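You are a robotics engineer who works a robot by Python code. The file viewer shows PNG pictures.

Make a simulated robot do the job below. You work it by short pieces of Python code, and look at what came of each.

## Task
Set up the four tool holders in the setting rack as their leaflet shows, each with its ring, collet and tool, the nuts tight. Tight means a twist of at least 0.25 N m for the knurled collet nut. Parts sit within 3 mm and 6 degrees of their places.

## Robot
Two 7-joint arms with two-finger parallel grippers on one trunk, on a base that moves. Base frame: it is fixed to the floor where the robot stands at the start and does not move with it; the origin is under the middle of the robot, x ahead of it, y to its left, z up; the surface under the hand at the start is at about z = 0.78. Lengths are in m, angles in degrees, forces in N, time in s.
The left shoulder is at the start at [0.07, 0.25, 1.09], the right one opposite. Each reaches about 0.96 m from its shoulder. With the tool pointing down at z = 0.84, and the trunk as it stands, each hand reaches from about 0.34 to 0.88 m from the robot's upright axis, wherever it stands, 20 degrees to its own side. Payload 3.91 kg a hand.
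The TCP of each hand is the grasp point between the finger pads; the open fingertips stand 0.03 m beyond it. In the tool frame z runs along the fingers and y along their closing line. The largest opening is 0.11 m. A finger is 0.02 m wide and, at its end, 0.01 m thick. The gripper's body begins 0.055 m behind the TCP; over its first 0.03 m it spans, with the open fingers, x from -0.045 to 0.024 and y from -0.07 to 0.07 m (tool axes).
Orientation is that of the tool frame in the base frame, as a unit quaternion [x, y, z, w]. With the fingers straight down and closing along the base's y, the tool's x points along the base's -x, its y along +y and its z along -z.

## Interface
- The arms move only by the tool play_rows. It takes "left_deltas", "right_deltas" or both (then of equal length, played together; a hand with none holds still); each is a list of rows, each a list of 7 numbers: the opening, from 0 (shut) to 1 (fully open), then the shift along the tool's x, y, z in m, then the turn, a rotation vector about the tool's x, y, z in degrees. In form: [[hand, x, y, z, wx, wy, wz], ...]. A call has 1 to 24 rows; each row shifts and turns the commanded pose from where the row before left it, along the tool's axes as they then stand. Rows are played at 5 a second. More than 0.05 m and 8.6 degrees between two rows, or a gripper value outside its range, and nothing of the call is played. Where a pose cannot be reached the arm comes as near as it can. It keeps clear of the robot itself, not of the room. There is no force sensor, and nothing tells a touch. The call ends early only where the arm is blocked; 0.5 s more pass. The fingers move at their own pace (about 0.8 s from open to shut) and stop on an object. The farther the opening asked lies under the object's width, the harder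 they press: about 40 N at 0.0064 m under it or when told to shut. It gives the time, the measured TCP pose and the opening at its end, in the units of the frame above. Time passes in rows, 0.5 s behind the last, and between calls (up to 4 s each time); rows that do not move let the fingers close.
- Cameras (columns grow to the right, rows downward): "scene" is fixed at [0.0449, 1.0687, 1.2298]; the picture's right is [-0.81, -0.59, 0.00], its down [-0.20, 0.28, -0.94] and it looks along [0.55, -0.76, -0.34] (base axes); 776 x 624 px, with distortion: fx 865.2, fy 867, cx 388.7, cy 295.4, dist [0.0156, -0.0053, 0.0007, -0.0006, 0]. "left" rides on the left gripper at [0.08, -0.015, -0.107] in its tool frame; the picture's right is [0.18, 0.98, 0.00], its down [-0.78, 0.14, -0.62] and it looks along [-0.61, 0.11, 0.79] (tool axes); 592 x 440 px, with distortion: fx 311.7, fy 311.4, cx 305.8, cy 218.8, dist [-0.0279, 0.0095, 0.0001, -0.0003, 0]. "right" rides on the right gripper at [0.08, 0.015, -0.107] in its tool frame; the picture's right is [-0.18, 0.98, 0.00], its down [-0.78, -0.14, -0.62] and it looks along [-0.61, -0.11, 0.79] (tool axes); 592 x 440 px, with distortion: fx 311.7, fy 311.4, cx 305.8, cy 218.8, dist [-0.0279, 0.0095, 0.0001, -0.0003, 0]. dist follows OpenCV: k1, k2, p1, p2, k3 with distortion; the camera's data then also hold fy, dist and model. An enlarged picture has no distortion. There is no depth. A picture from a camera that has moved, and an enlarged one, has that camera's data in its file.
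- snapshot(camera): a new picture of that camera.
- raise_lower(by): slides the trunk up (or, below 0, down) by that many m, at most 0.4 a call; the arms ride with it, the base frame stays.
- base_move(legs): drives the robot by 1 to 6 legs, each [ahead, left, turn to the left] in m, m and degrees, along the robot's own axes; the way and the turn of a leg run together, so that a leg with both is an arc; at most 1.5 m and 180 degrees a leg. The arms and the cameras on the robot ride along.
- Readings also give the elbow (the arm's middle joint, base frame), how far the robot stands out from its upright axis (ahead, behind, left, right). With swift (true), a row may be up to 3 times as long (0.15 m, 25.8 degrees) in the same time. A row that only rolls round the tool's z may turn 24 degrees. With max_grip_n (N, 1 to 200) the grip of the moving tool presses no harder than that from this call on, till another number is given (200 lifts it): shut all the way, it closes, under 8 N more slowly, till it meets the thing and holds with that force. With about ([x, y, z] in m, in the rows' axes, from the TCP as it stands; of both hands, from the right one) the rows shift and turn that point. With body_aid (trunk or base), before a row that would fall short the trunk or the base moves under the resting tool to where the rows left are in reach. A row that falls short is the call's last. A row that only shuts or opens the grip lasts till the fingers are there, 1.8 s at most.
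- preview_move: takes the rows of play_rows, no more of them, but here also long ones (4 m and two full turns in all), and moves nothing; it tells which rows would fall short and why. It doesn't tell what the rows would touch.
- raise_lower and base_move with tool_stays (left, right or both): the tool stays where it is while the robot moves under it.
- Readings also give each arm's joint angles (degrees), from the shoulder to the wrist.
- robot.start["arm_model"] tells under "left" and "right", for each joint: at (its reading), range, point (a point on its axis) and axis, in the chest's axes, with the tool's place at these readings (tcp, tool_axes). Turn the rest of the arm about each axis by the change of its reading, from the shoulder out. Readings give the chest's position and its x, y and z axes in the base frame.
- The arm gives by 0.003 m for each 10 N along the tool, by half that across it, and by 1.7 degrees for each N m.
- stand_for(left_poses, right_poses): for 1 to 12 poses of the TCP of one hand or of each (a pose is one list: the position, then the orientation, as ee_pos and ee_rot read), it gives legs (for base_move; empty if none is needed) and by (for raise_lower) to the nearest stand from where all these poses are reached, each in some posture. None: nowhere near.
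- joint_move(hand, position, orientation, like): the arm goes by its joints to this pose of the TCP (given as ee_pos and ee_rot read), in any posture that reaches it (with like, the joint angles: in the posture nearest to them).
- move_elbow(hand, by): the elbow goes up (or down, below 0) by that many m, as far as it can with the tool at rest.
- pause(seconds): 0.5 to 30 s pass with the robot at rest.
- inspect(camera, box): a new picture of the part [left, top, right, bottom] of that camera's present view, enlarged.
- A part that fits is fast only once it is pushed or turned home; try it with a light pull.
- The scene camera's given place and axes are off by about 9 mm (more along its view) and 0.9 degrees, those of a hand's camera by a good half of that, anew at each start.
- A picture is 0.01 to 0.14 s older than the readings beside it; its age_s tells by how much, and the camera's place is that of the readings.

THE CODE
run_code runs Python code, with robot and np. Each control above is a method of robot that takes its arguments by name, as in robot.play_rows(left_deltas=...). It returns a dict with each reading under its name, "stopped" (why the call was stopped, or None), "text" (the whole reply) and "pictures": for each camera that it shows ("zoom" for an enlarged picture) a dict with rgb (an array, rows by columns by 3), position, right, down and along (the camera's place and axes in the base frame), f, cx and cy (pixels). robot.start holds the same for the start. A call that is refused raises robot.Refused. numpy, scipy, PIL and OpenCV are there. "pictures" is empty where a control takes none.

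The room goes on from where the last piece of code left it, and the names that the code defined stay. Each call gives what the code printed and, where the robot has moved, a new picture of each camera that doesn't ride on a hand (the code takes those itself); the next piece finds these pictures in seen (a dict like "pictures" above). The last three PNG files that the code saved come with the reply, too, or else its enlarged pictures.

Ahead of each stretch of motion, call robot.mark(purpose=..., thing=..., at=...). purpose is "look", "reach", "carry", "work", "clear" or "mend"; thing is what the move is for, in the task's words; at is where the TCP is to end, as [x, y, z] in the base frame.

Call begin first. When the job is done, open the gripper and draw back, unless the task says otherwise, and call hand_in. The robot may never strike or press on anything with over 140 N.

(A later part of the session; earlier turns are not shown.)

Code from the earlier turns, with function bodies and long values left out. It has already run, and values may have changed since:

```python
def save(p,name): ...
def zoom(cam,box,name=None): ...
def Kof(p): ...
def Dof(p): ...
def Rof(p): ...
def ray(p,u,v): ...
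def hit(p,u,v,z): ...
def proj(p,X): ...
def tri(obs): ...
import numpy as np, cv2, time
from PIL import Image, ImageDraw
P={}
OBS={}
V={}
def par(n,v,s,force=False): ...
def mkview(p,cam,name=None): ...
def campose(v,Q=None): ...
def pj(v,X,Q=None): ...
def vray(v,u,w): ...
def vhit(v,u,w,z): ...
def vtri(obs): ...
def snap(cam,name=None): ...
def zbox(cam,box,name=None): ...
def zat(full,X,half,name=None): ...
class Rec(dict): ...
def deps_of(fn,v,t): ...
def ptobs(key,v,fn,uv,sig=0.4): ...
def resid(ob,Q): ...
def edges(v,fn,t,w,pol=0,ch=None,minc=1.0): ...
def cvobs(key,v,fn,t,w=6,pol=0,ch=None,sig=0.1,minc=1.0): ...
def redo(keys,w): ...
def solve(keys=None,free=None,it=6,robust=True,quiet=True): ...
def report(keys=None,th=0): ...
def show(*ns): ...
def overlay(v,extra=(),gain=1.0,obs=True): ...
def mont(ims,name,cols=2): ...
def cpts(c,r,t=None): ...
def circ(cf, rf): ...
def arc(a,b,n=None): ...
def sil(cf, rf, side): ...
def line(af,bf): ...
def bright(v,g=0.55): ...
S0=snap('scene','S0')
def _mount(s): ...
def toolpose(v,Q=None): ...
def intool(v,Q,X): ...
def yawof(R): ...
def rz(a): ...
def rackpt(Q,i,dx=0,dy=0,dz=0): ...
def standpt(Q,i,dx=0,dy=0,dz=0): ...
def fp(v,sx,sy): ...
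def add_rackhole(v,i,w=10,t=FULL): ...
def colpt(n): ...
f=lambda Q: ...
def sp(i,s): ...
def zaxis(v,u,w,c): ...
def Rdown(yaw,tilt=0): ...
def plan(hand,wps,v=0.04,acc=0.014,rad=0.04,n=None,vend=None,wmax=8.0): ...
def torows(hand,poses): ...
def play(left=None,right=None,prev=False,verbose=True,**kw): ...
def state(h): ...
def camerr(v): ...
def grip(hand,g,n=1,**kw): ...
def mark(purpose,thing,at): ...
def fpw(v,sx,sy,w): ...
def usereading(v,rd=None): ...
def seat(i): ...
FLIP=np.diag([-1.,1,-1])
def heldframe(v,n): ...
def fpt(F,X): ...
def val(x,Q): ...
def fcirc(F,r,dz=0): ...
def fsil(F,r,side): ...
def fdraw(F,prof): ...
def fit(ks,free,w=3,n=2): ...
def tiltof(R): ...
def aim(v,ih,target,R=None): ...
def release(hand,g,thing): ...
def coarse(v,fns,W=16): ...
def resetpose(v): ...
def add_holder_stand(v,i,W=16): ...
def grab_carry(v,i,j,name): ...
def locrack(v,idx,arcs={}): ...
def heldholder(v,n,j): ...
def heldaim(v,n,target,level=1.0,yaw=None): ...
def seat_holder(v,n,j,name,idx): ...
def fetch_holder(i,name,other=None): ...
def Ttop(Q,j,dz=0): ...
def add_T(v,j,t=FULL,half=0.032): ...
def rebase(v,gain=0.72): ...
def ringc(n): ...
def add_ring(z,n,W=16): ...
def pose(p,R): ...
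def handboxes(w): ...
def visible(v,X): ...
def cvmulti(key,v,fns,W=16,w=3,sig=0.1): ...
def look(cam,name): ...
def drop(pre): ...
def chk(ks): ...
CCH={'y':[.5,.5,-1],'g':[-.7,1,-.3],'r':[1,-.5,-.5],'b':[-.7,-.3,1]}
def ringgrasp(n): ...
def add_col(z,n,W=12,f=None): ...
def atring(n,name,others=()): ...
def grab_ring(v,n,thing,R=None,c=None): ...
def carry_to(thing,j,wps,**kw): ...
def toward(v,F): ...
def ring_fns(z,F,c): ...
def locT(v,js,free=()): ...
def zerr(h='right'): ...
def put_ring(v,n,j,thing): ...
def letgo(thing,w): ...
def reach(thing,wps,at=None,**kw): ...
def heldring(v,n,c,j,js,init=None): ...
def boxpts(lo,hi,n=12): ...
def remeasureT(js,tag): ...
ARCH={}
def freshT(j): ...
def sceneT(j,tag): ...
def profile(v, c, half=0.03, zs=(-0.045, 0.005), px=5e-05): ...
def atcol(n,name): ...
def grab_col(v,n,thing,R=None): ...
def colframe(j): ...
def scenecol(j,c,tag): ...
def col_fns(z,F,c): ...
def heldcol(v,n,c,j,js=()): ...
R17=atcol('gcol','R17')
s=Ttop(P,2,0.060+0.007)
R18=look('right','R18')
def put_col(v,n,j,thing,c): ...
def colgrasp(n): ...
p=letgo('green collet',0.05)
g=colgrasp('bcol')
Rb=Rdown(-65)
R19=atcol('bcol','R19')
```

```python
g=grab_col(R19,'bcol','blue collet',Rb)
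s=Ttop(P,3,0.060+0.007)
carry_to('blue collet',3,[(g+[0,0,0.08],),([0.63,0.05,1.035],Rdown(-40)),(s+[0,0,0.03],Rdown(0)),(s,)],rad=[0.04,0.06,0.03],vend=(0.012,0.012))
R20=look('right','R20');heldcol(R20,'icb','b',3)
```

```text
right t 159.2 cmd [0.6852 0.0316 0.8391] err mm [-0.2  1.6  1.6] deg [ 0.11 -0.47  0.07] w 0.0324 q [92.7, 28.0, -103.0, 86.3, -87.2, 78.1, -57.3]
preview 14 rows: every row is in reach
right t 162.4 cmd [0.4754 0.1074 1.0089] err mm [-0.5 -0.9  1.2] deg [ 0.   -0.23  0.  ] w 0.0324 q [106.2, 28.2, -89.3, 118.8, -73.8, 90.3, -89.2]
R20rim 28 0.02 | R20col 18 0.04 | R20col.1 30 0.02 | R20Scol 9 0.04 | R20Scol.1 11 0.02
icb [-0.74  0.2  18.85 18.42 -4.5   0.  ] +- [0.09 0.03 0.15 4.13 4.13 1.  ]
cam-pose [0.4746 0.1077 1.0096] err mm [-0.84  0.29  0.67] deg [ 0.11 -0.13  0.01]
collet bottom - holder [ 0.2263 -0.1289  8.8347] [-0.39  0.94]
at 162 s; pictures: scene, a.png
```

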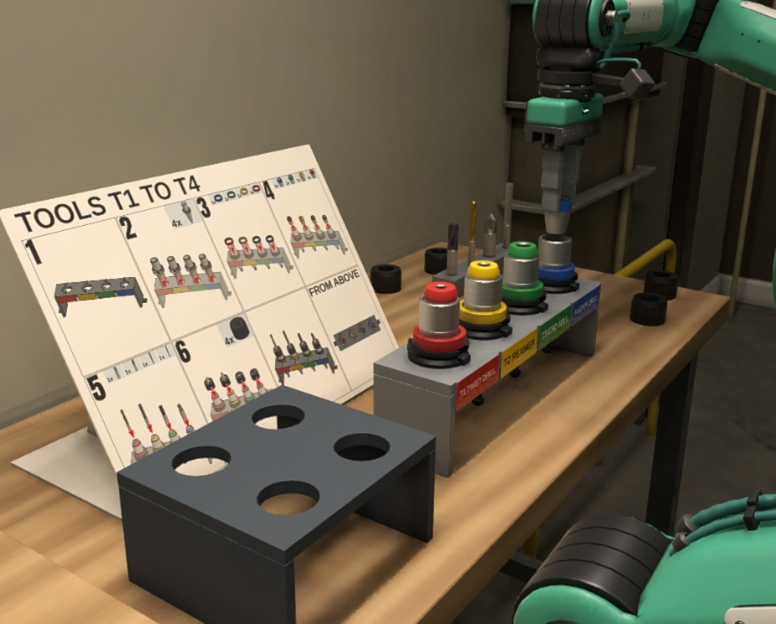

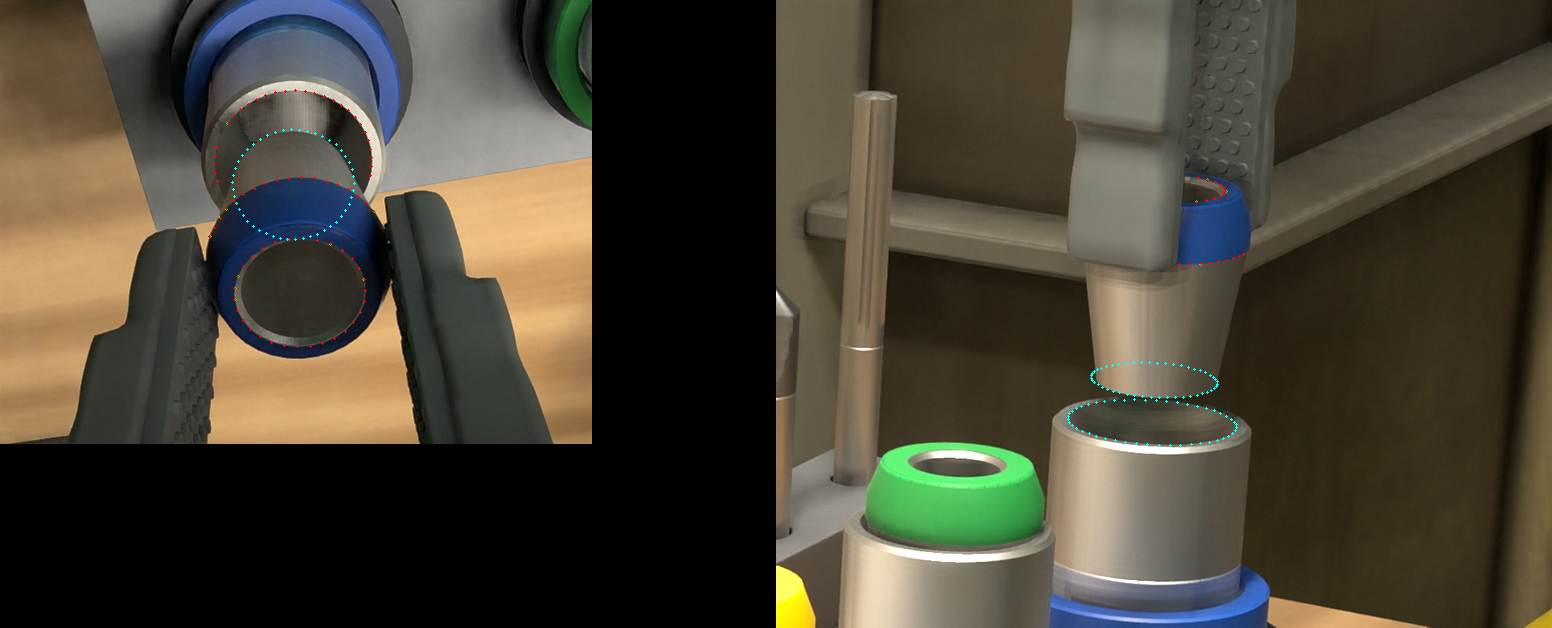

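```python
e=put_col(R20,'icb',3,'blue collet','b')
v=V['S0tools']
TOOLS={'mill':(0.7073,-0.0355),'drill':(0.708,-0.0955),'spot':(0.7088,-0.1555),'ream':(0.7096,-0.2155)}
print(P['millt'],P['spott'],P['reamt'],P['blk1'],P['blk2'],P['blk3'])
ims=[]
for n,xy in TOOLS.items():
    ims.append(profile(v,np.r_[xy,0.80],0.02,(0.0,0.13),0.00012))
mont(ims,'b.png',4)
```

```text
right t 164.1 cmd [0.4746 0.1071 0.9709] err mm [0.5 1.6 1.7] deg [-0.01 -0.06 -0.01] w 0.0324 q [102.8, 28.4, -91.4, 120.3, -78.1, 87.8, -88.4]
cam-pose [0.474  0.1077 0.9725] err mm [-0.64  0.57  1.57] deg [-0.06 -0.07 -0.08]
collet - seat [-0.6821  0.6941 -0.2724]
[ 0.7076 -0.035   0.8916] [ 0.7082 -0.1543  0.884 ] [ 0.7097 -0.2146  0.9226] [ 0.6902 -0.2392  0.812 ] [ 0.6875 -0.0103  0.8114] [ 0.7268 -0.0095  0.8109]
at 164 s; pictures: scene, a.png, b.png
```

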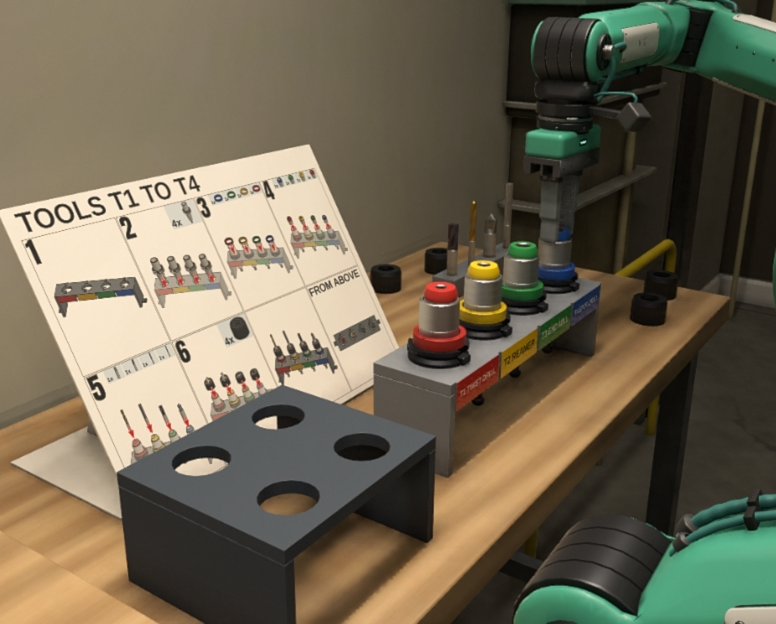

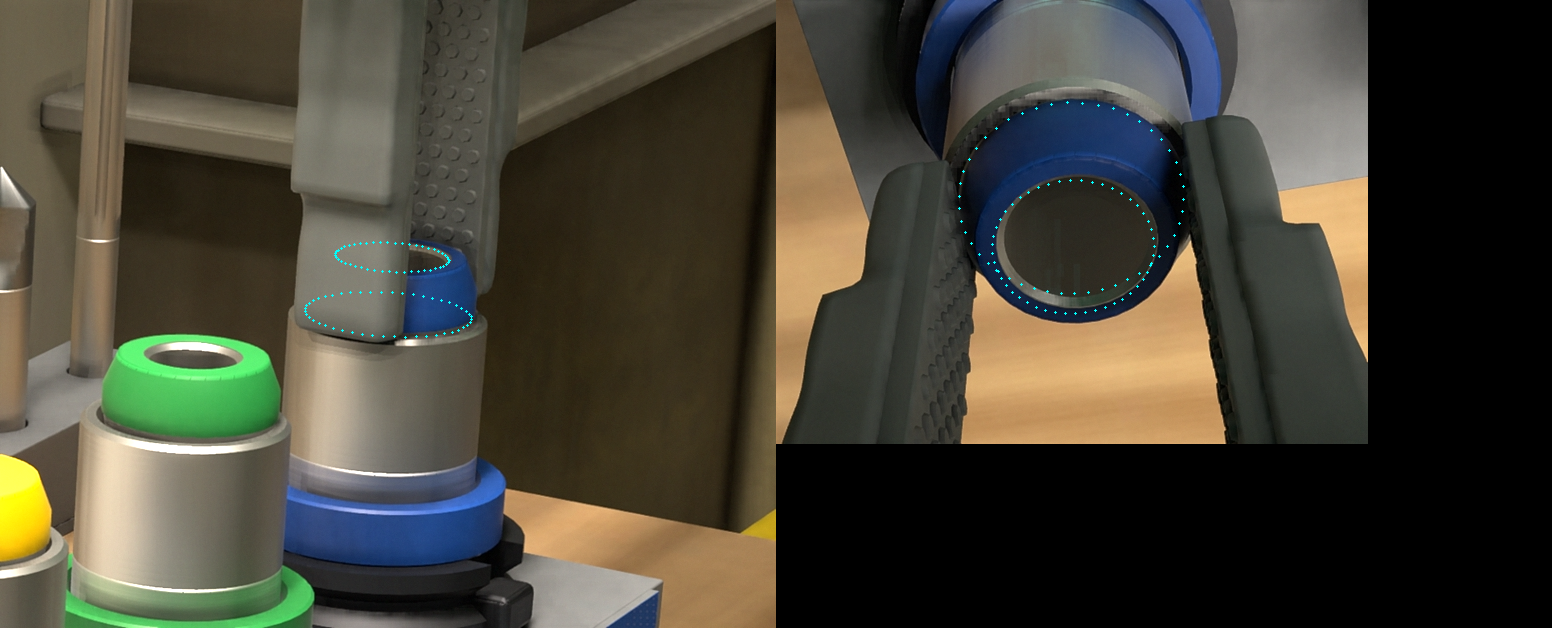

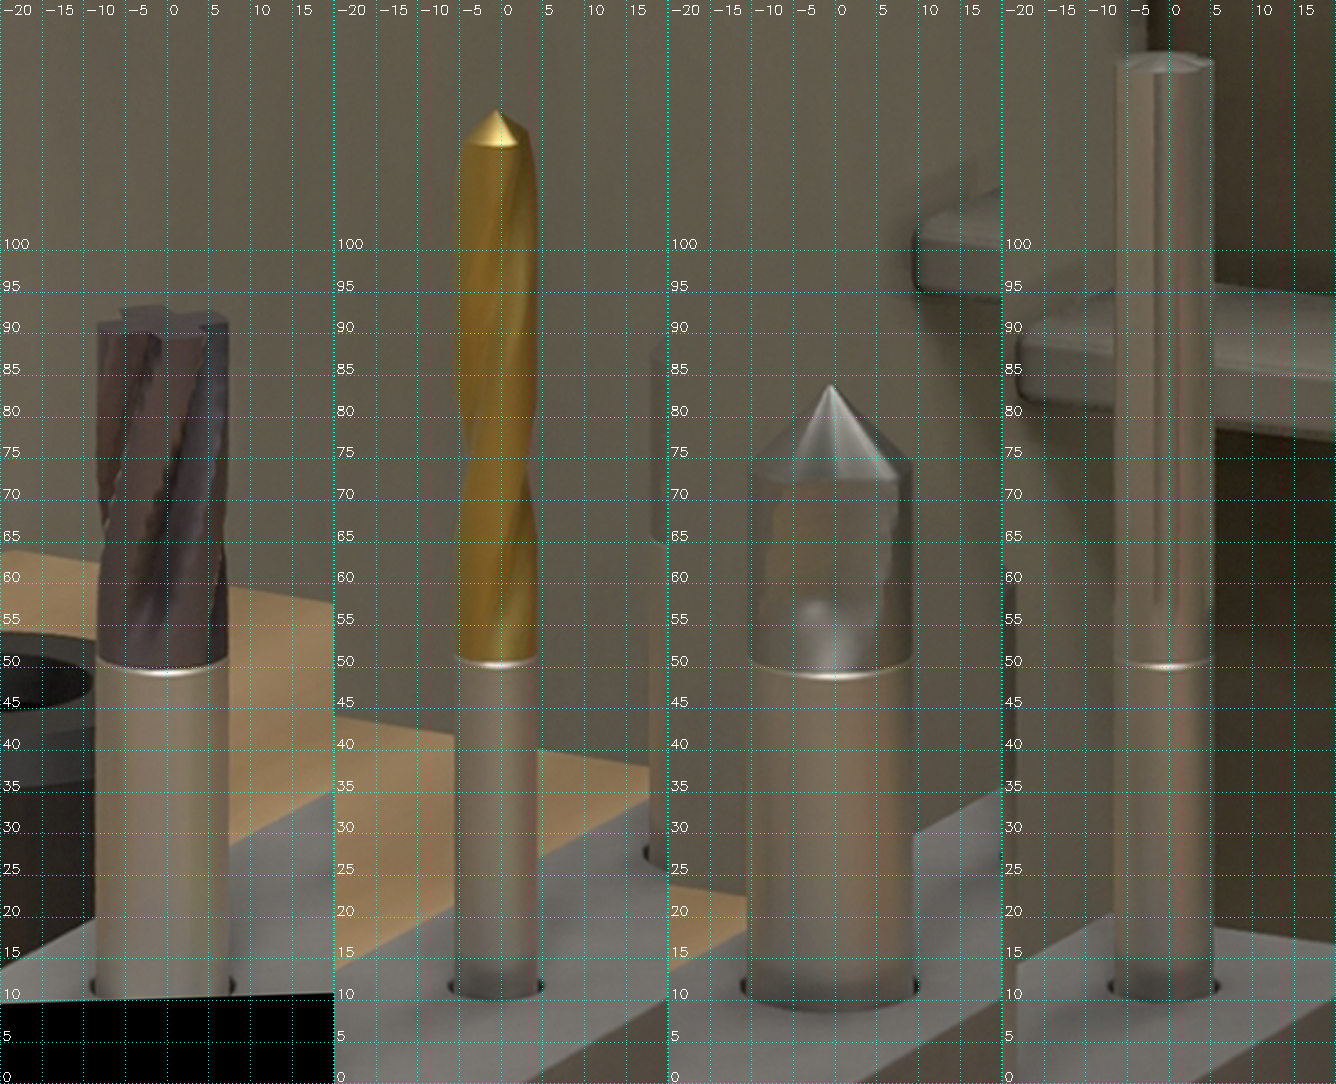

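```python
TL={'drill':dict(xy=(0.7084,-0.095),r=0.005,top=0.9168,tip=0.858,j=0,c='r',name='twist drill'),
    'ream':dict(xy=(0.7099,-0.215),r=0.006,top=0.9226,tip=0.860,j=1,c='y',name='reamer'),
    'mill':dict(xy=(0.7076,-0.035),r=0.008,top=0.8913,tip=0.846,j=2,c='g',name='end mill'),
    'spot':dict(xy=(0.7091,-0.155),r=0.010,top=0.884,tip=0.842,j=3,c='b',name='spot drill')}
def toolgrasp(n): t=TL[n];return np.r_[t['xy'],t['tip']+0.03]
def attool(n,name):
    t=TL[n];v=look('right',name);F=lambda Q:(np.r_[t['xy'],0.8117],np.eye(3))
    z=zat(v,np.r_[t['xy'],0.835],0.028,name+n);a=toward(z,F)
    ks=cvmulti(z['name'],z,[(fsil(F,t['r'],s),np.linspace(0.004,0.036,14),0,None) for s in (1,-1)]+[(fcirc(F,t['r'],0.0),arc(a-60,a+60,10),0,None)],24,3)
    fit(ks,[v['deps'][1]]);chk(ks);camerr(v);mont([overlay(z,[],1.5),v],'a.png');return v
p=letgo('blue collet',0.05);g=toolgrasp('drill')
reach('twist drill',[(p+[0,0,0.045],),([g[0],g[1],1.02],Rdown(0),0.036),(g,)],g,rad=[0.02,0.045],vend=(0.06,0.02))
R21=attool('drill','R21')
```

```text
preview 15 rows: every row is in reach
right t 168.2 cmd [ 0.7084 -0.095   0.888 ] err mm [-0.9 -1.1  1.6] deg [-0.11  0.11 -0.11] w 0.0362 q [93.0, 40.5, -95.6, 85.0, -87.6, 86.6, -135.7]
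R21drill 13 0.10 | R21drill.1 11 0.09 | R21drill.2 10 0.14
cam-pose [ 0.7078 -0.0955  0.8912] err mm [-0.61 -0.5   3.18] deg [-0.2   0.01 -0.02]
at 168 s; pictures: scene, a.png
```

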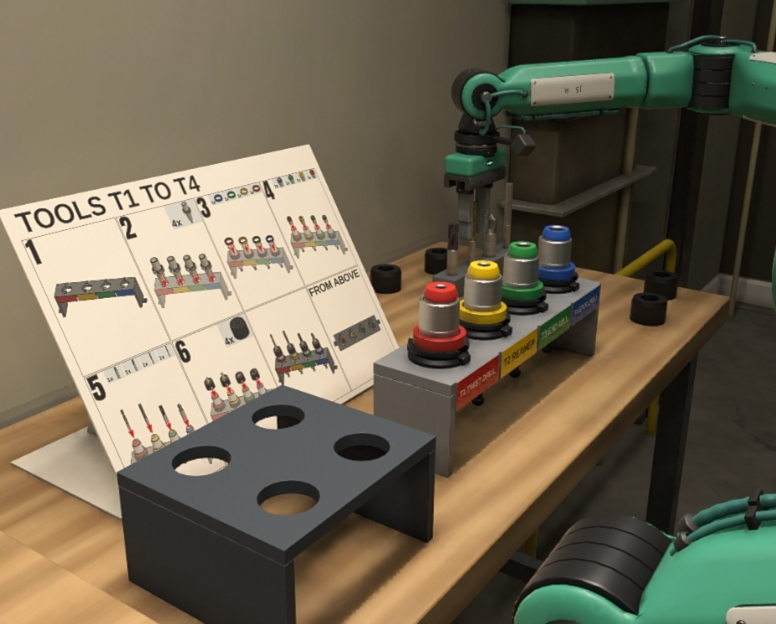

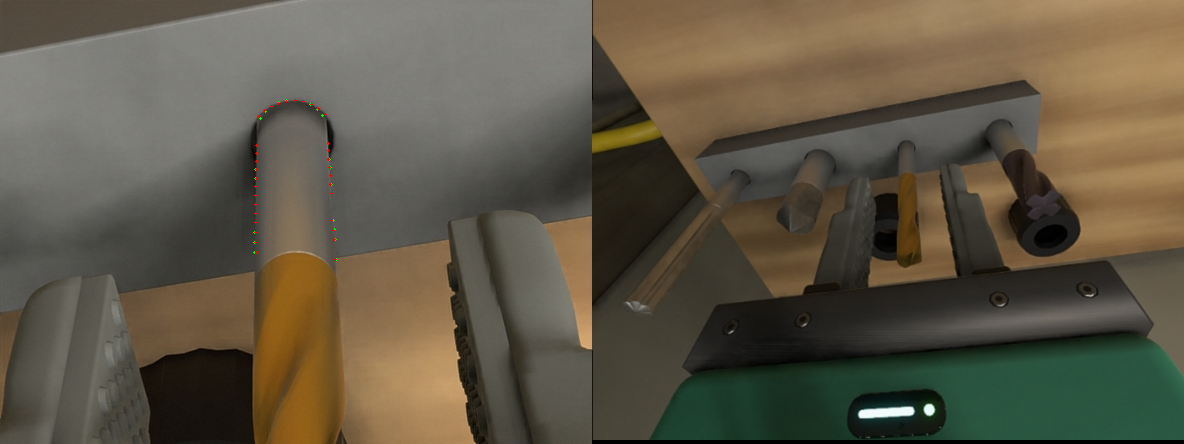

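```python
def grab_tool(v,n):
    t=TL[n];rebase(v);g=toolgrasp(n);R=Rdown(0);d=2*t['r']
    mark('reach',t['name'],g)
    r=play(right=[(g,R,d+0.016),(g,R,d+0.008),(g,R,0.0)]);assert d-0.004<r['right_gripper_width']<d+0.002
    return g
def Ctop(Q,j): return colframe(j)(Q)[0]
g=grab_tool(R21,'drill');L=g[2]-0.7837
s=Ctop(P,0)+[0,0,L+0.012]
carry_to('twist drill',0,[(g+[0,0,0.075],),([0.60,-0.02,1.06],),([0.52,0.25,s[2]+0.03],),(s+[0,0,0.03],),(s,)],rad=[0.03,0.08,0.08,0.025],vend=(0.012,0.012))
R22=look('right','R22');camerr(R22)
zat(R22,Ctop(P,0)+[0,0,0.028],0.036,'R22t');zat(S0,Ctop(P,0)+[0,0,0.035],0.045,'S22t')
mont([bright(V['R22t'],.8),V['S22t'],R22],'a.png')
```

```text
right t 169.2 cmd [ 0.7084 -0.095   0.888 ] err mm [ 0.8  0.7 -0.6] deg [-0.11 -0.34  0.  ] w 0.0094 q [92.7, 40.6, -95.6, 85.0, -87.9, 86.1, -135.7]
preview 20 rows: every row is in reach
right t 173.6 cmd [0.4715 0.3765 1.0707] err mm [-1.4  4.1 -3.3] deg [-0.11 -0.34  0.  ] w 0.0094 q [112.3, -11.6, -86.8, 80.4, -68.6, 92.1, -87.0]
cam-pose [0.4697 0.38   1.0675] err mm [-1.76  3.5  -3.24] deg [-0.06 -0.33  0.02]
at 174 s; pictures: scene, a.png
```

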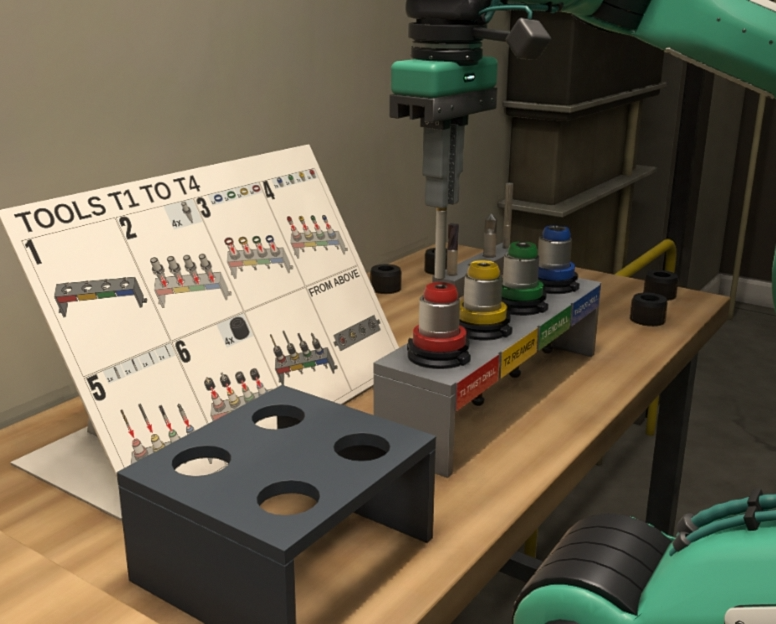

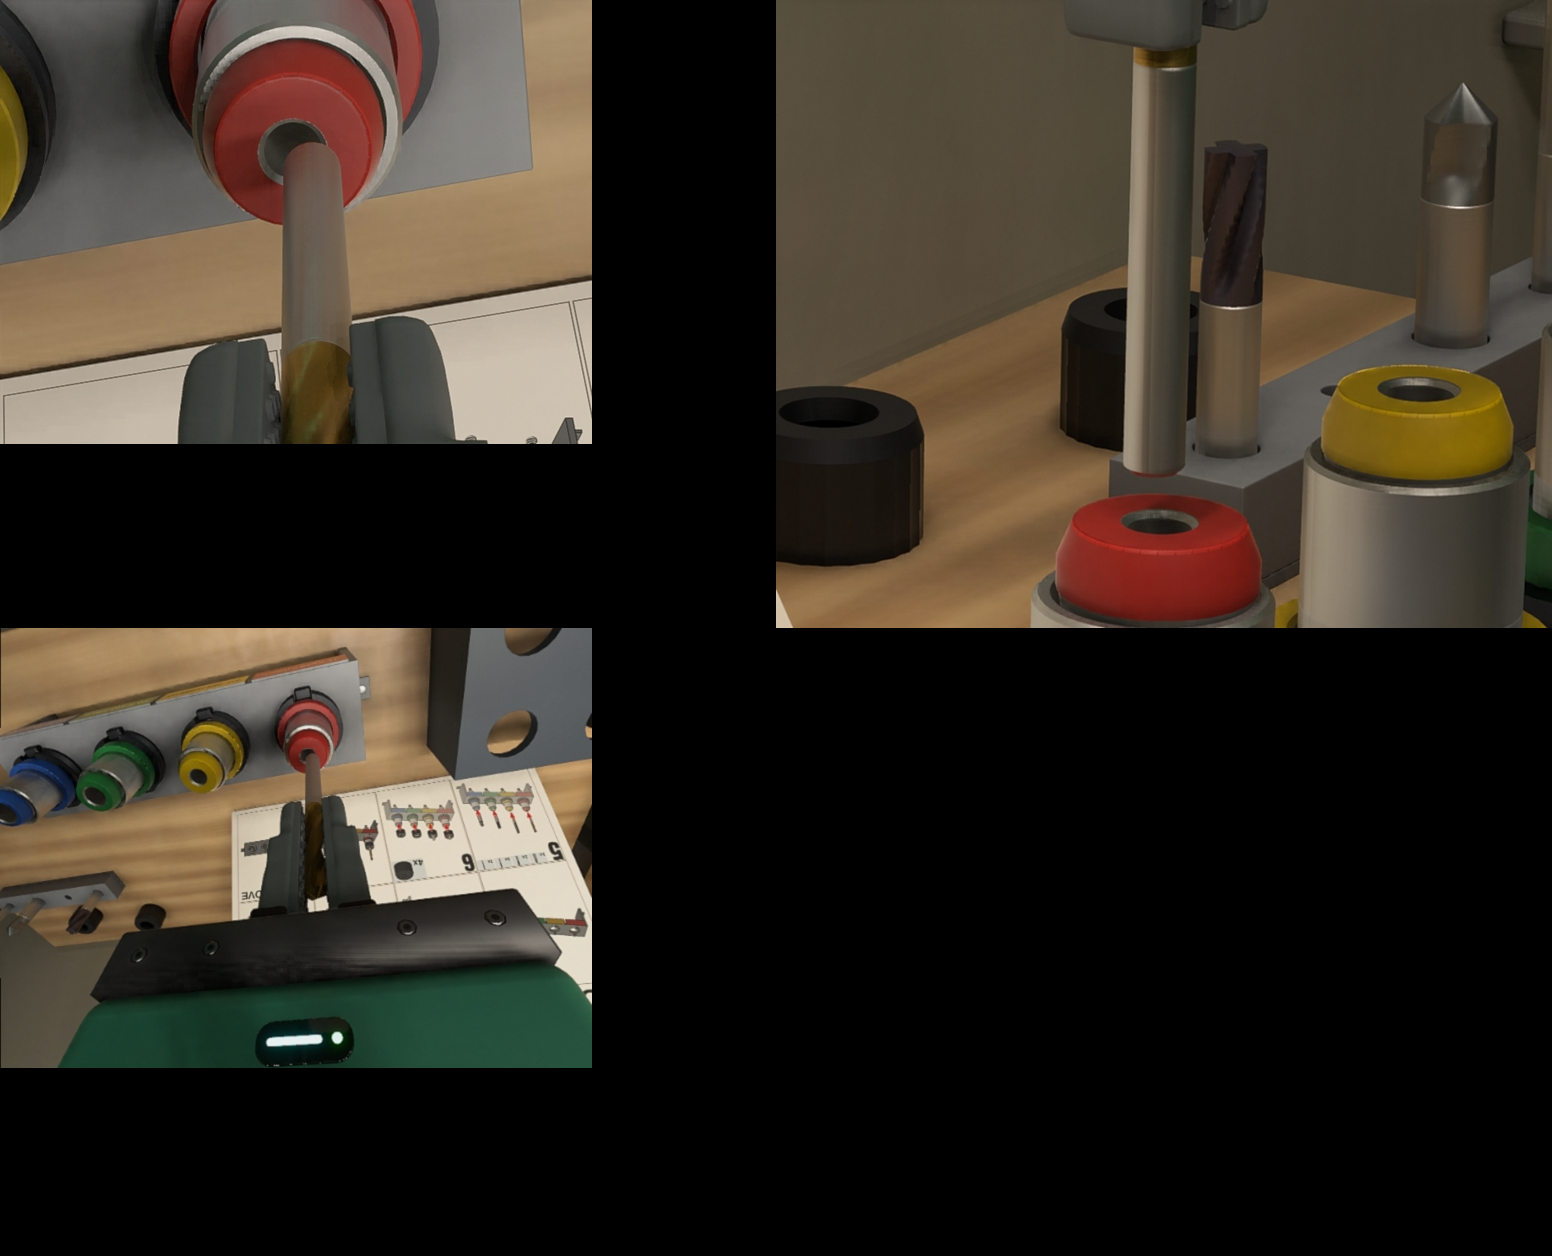

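```python
COLS='rygb'
def bore_obs(z,j,excl=None,W=14):
    c=COLS[j];F=colframe(j);fn=fcirc(F,'bore_'+c);t=arc(0,350,36)
    if excl is not None: t=t[excl(z,fn(P,None,t))]
    return cvmulti(z['name']+'_B%d'%j,z,[(fn,t,1,CCH[c])],W,3)
def not_behind(F,r,L=0.15):
    def f(z,X):
        p,R=F(P);o=R.T@(campose(z)[0]-p);Y=(X-p)@R;s=np.linspace(0,1,600)[:,None,None];Q=Y[None]+(o-Y[None])*s
        return ~((np.hypot(Q[...,0],Q[...,1])<r+0.0007)&(Q[...,2]>-0.0005)&(Q[...,2]<L)).any(0)
    return f
def tool_fns(z,F,r,tmax=0.06):
    a=toward(z,F);f=[(fsil(F,r,s),np.linspace(0.003,tmax,22),0,None) for s in (1,-1)]
    f+=[(fcirc(F,r-0.001,0.0),arc(a-45,a+45,8),0,None)] if z['cam']=='scene' else [(fcirc(F,r,0.001),arc(a-70,a+70,12),0,None)]
    return f
def newC(j):
    for k in [k for k in OBS if 'C%d'%j in OBS[k]['deps']]: ARCH[k]=OBS.pop(k)
    par('C%d'%j,P.get('C%d'%j,np.zeros(5))*[1,1,0,0,0],[.0007,.0007,.0003,.004,.004],True)
def heldtool(v,n,L,others,init=None):
    t=TL[n];j=t['j'];nm=v['name'];pn='it'+n
    if pn not in P: par(pn,[0,0,L,0,0,0],[.003,.0015,.004,.008,.015,.001])
    F=heldframe(v,pn);c=Ctop(P,j);ks=[]
    a=zat(v,c+[0,0,0.026],0.034,nm+'t');b=zat(S0,c+[0,0,0.032],0.045,nm+'St')
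    for i in others:
        newC(i);ks+=bore_obs(zat(v,Ctop(P,i),0.02,nm+'C%d'%i),i)+bore_obs(zat(S0,Ctop(P,i),0.02,nm+'SC%d'%i),i)
    if others: fit(ks,[v['deps'][1]]+['C%d'%i for i in others])
    k2=cvmulti(nm+'t',a,tool_fns(a,F,t['r'],min(0.06,L-0.04)),24,4)+cvmulti(nm+'St',b,tool_fns(b,F,t['r'],min(0.06,L-0.036)),24,4)
    fr=[v['deps'][1],pn]+['C%d'%i for i in others];fit(ks+k2,fr)
    newC(j);ex=not_behind(F,t['r']);k3=bore_obs(a,j,ex,8)+bore_obs(b,j,ex,8)
    fit(ks+k2+k3,fr+['C%d'%j]);chk(ks+k2+k3);show(pn,*['C%d'%i for i in [j]+list(others)]);camerr(v)
    print('tool bottom - bore',(F(P)[0]-Ctop(P,j))*1000,'tilt',tiltof(F(P)[1]))
    mont([overlay(a,[],1.5),overlay(b,[],1.5)],'a.png')
par('C3',np.zeros(5),0.001)
heldtool(R22,'drill',L,[1,2])
```

```text
R22C1_B1 36 0.01 | R22SC1_B1 36 0.02 | R22C2_B2 36 0.03 | R22SC2_B2 36 0.02 | R22t 22 0.06 | R22t.1 17 0.07 | R22t.2 12 0.03 | R22St 22 0.02 | R22St.1 22 0.06 | R22St.2 8 0.27 | R22t_B0 23 0.01 | R22St_B0 36 0.02
itdrill [  0.24  -0.03 103.3   -0.07   9.94  -0.  ] +- [0.11 0.03 0.28 1.12 2.43 1.  ]
C0 [-0.2  -0.91  0.28  0.46  0.39] +- [0.16 0.25 0.11 3.71 3.75]
C1 [0.37 1.04 0.25 0.25 0.09] +- [0.15 0.26 0.11 3.59 3.66]
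C2 [ 0.23 -0.95  0.17 -0.03 -0.54] +- [0.19 0.35 0.13 3.29 3.47]
cam-pose [0.4703 0.3797 1.0678] err mm [-1.13  3.23 -2.9 ] deg [-0.05 -0.4   0.06]
tool bottom - bore [-0.954   3.5499 10.3002] tilt [0.17 0.04]
at 174 s; pictures: a.png
```

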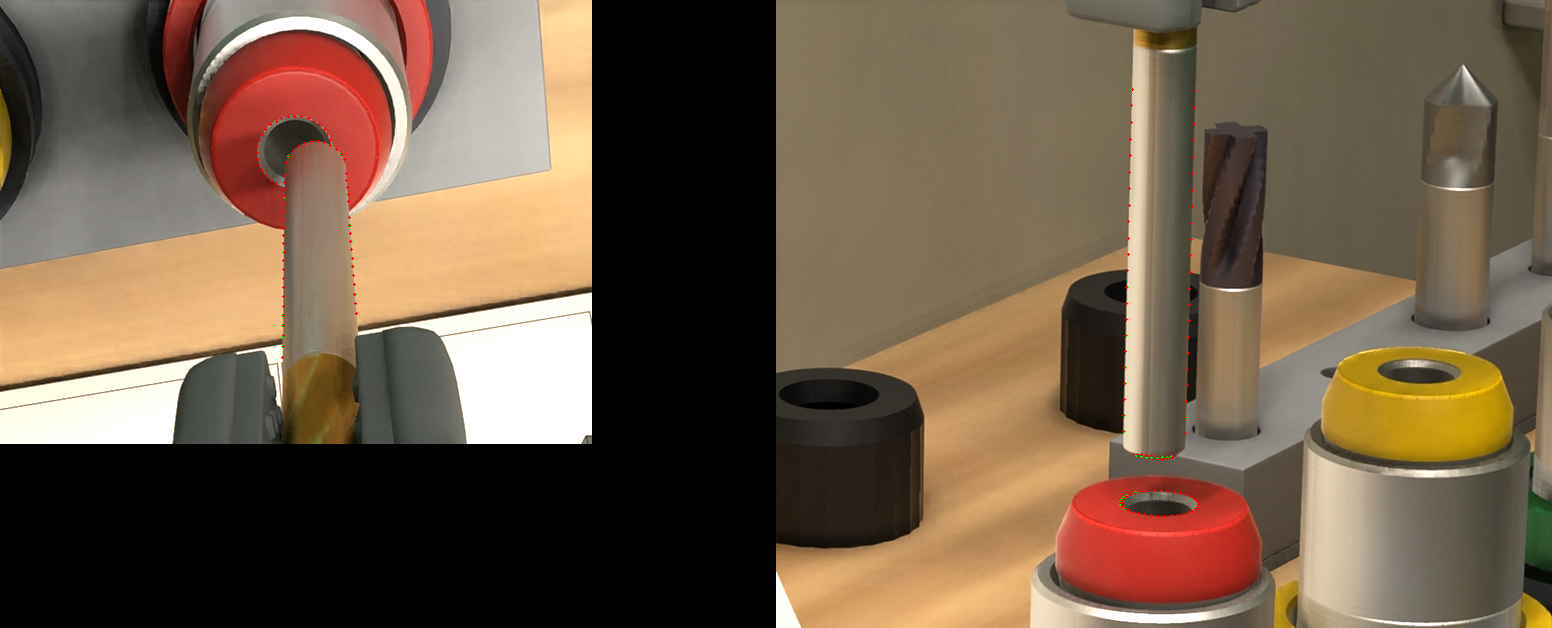

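```python
def put_tool(v,n,depth=0.040):
    t=TL[n];j=t['j'];pn='it'+n;c=Ctop(P,j);h0=heldframe(v,pn)(P)[0][2]-c[2]
    s,R=heldaim(v,pn,c,0.8)
    mark('carry',t['name'],s-[0,0,depth])
    play(right=[(s+[0,0,d],R,0) for d in (h0*0.7,h0*0.45,h0*0.2,-0.0005,-0.004,-0.008)])
    assert zerr()<0.004,'tool does not enter'
    play(right=[(s+[0,0,-d],R,0) for d in (0.014,0.021,0.028,depth-0.006,depth-0.002,depth+0.001,depth+0.002)])
    w=look('right',v['name']+'b');camerr(w);F=heldframe(w,pn);e=(F(P)[0]-c)*1000;print('tool bottom - bore',e)
    b=zat(S0,c+[0,0,0.01],0.04);a=zat(w,c+[0,0,0.01],0.032)
    mont([bright(b,.8),bright(a,.8)],'a.png');return e
e=put_tool(R22,'drill')
```

```text
right t 175.3 cmd [0.471  0.3761 1.0495] err mm [ 1.4 -0.2 -1.7] deg [ 0.24  0.42 -0.06] w 0.0094 q [110.7, -10.8, -88.1, 82.4, -69.9, 90.4, -86.3]
right t 176.8 cmd [0.471  0.3761 1.0155] err mm [ 0.6 -0.5  1.7] deg [ 0.13  0.31 -0.06] w 0.0094 q [108.4, -10.9, -90.1, 83.7, -72.0, 88.2, -85.6]
cam-pose [0.4723 0.3756 1.0173] err mm [ 1.24 -0.5   1.78] deg [ 0.19  0.27 -0.11]
tool bottom - bore [  0.754   -0.1621 -40.2258]
at 177 s; pictures: scene, a.png
```

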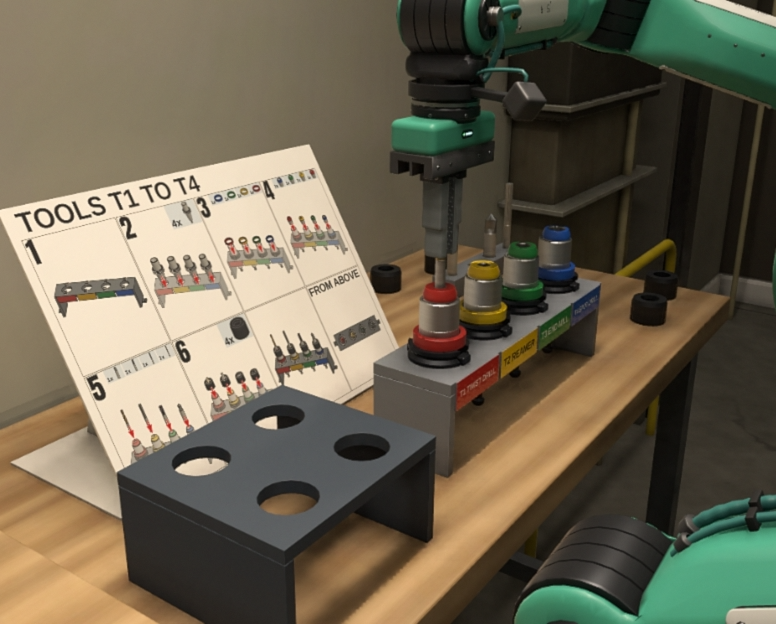

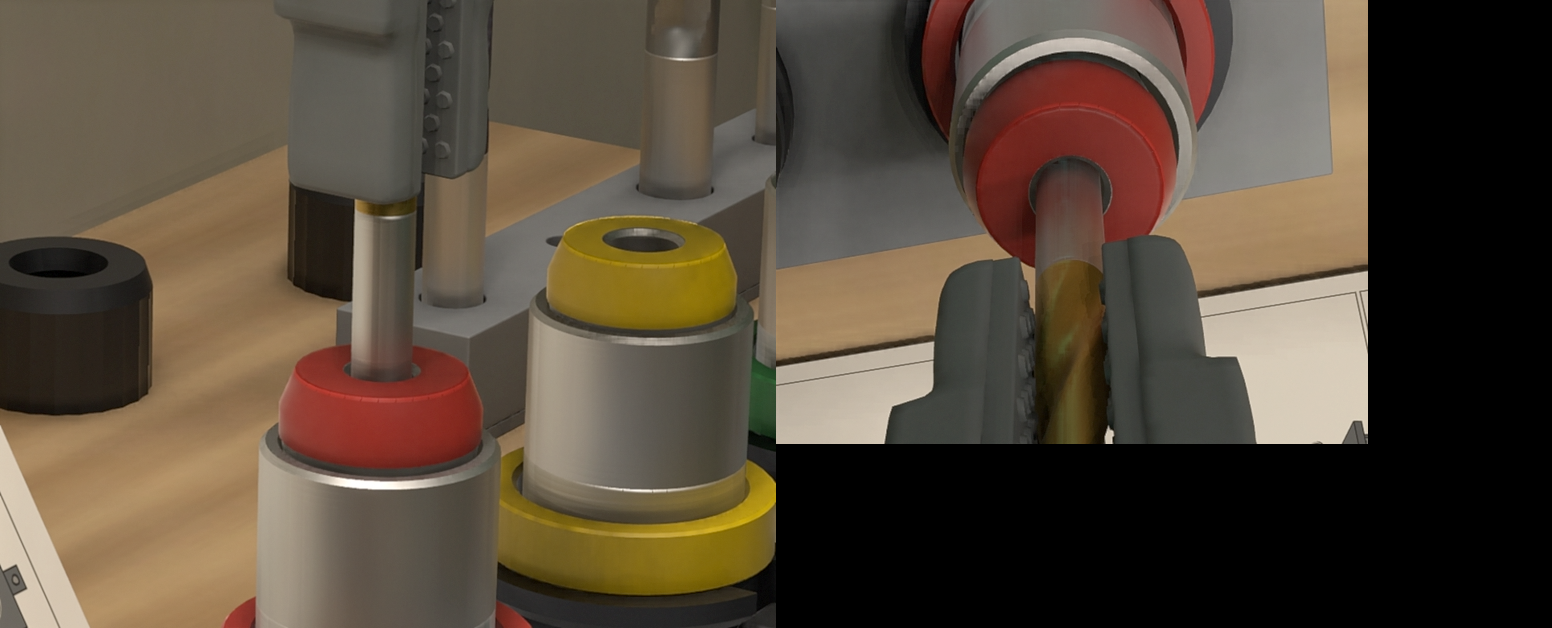

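```python
p=letgo('twist drill',0.036);g=toolgrasp('ream')
reach('reamer',[([p[0],p[1],1.115],),([0.56,0.16,1.09],),([g[0],g[1],1.02],Rdown(0),0.038),(g,)],g,rad=[0.022,0.08,0.045],vend=(0.06,0.02),v=0.045)
R23=attool('ream','R23')
b=zat(S0,Ctop(P,0)+[0,0,0.04],0.06);Image.fromarray(profile(b,Ctop(P,0),0.025,(-0.02,0.105),0.00012)).save('b.png')
```

```text
preview 23 rows: every row is in reach
right t 182.6 cmd [ 0.7099 -0.215   0.89  ] err mm [-0.6 -3.1 -0.7] deg [0.   0.23 0.23] w 0.0374 q [91.2, 50.3, -94.2, 80.9, -88.6, 87.0, -149.5]
R23ream 14 0.05 | R23ream.1 14 0.10 | R23ream.2 10 0.11
cam-pose [ 0.7103 -0.2177  0.89  ] err mm [ 0.44 -2.73 -0.04] deg [0.02 0.17 0.14]
at 183 s; pictures: scene, a.png, b.png
```

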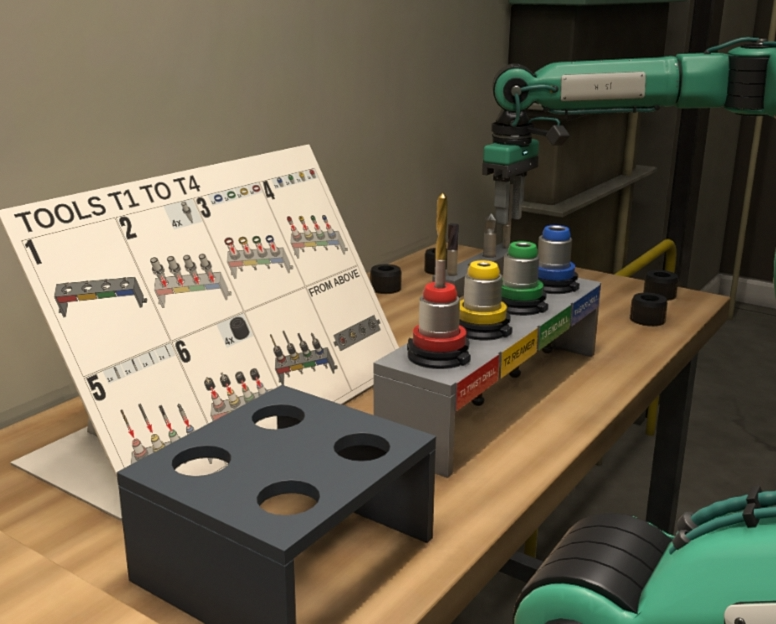

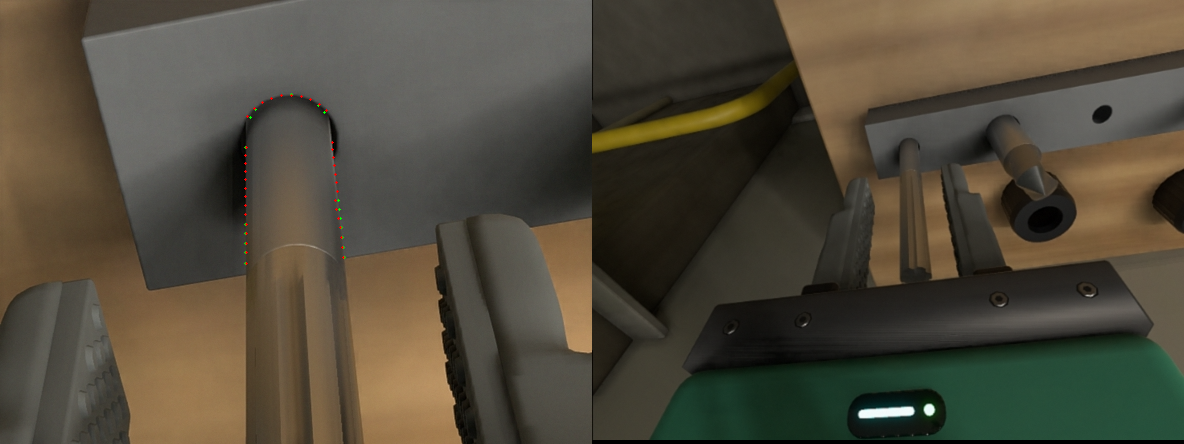

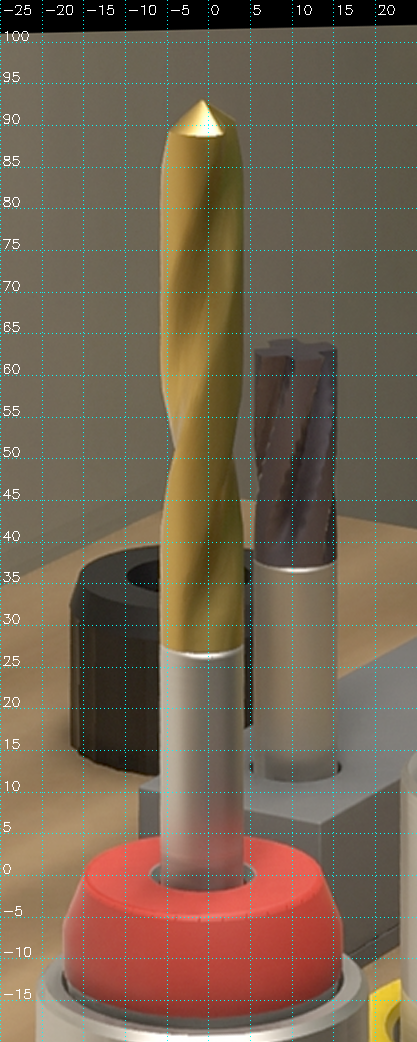

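```python
g=grab_tool(R23,'ream');L=g[2]-0.7837
s=Ctop(P,1)+[0,0,L+0.011]
carry_to('reamer',1,[(g+[0,0,0.075],),([0.61,-0.14,1.05],),([0.51,0.12,s[2]+0.035],),(s+[0,0,0.03],),(s,)],rad=[0.03,0.08,0.08,0.025],vend=(0.012,0.012))
R24=look('right','R24');heldtool(R24,'ream',L,[2,3])
```

```text
right t 184.1 cmd [ 0.7099 -0.215   0.89  ] err mm [ 0.   0.1 -1.6] deg [0.11 0.   0.  ] w 0.0115 q [91.1, 50.3, -94.0, 81.3, -88.7, 86.8, -149.1]
preview 20 rows: every row is in reach
right t 188.7 cmd [0.4735 0.288  1.0715] err mm [-0.3  1.4 -3.4] deg [0.11 0.   0.  ] w 0.0115 q [110.9, 1.4, -86.4, 95.2, -69.0, 91.8, -85.2]
R24C2_B2 36 0.01 | R24SC2_B2 36 0.02 | R24C3_B3 36 0.02 | R24SC3_B3 36 0.04 | R24t 22 0.06 | R24t.1 19 0.08 | R24t.2 12 0.02 | R24St 22 0.02 | R24St.1 22 0.01 | R24St.2 5 0.03 | R24t_B1 23 0.01 | R24St_B1 36 0.02
itream [ -0.26  -0.02 104.85   0.38  -5.11   0.  ] +- [0.11 0.04 0.27 1.14 2.39 1.  ]
C1 [0.49 0.76 0.21 0.6  0.44] +- [0.15 0.26 0.1  3.66 3.73]
C2 [ 0.32 -1.01  0.14  0.58  0.01] +- [0.15 0.27 0.1  3.43 3.53]
C3 [-0.82 -0.38  0.1   0.67  0.23] +- [0.18 0.35 0.12 3.12 3.33]
cam-pose [0.4735 0.2893 1.0682] err mm [-0.03  1.23 -3.24] deg [ 0.06 -0.03  0.06]
tool bottom - bore [0.1655 1.5946 9.2619] tilt [-0.32 -0.04]
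at 189 s; pictures: scene, a.png
```

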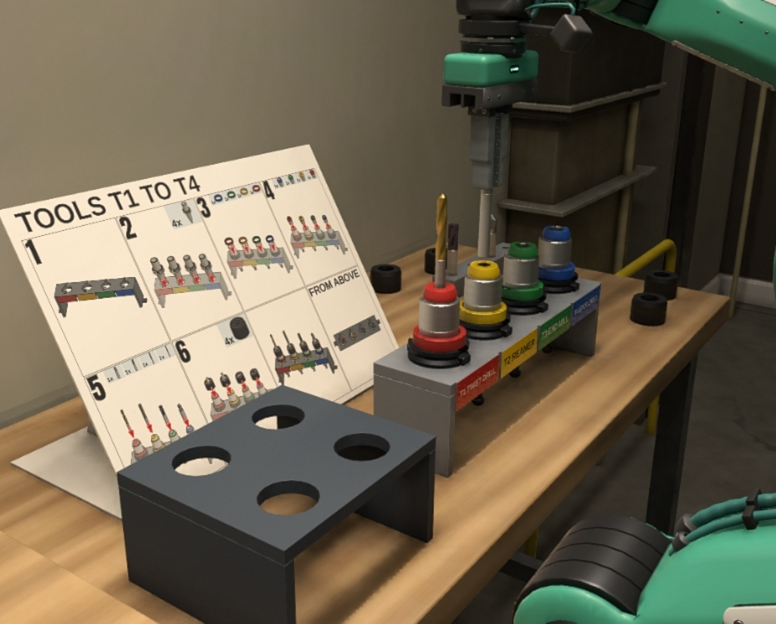

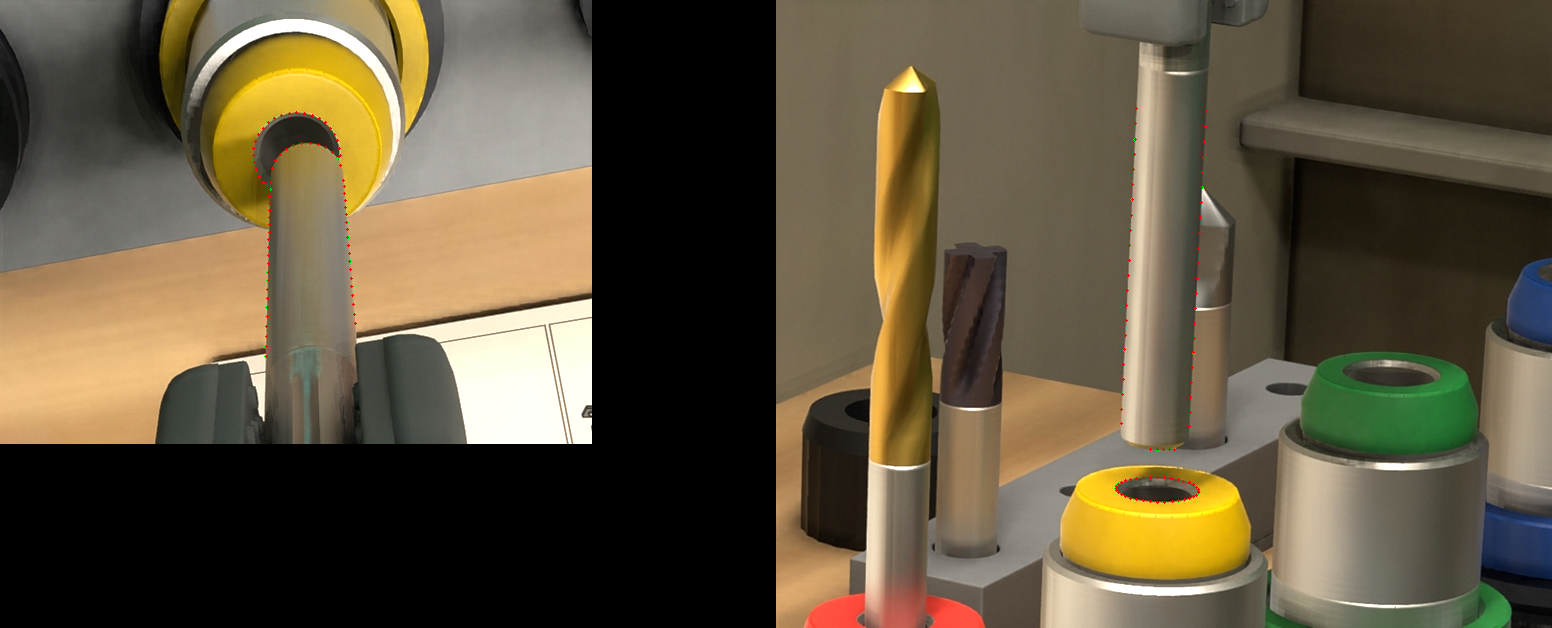

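```python
e=put_tool(R24,'ream')
```

```text
right t 190.5 cmd [0.4738 0.2877 1.051 ] err mm [-0.6  1.6 -1.3] deg [-0.14 -0.11 -0.06] w 0.0115 q [109.6, 1.4, -87.6, 96.0, -70.2, 90.8, -84.9]
right t 192.1 cmd [0.4738 0.2877 1.017 ] err mm [1.9 0.9 1.7] deg [-0.14  0.12 -0.06] w 0.0115 q [107.1, 1.3, -89.7, 97.4, -72.7, 88.6, -84.1]
cam-pose [0.4747 0.2885 1.0189] err mm [0.88 0.8  1.9 ] deg [-0.19  0.15 -0.05]
tool bottom - bore [  0.603    0.4624 -40.0996]
at 192 s; pictures: scene, a.png
```

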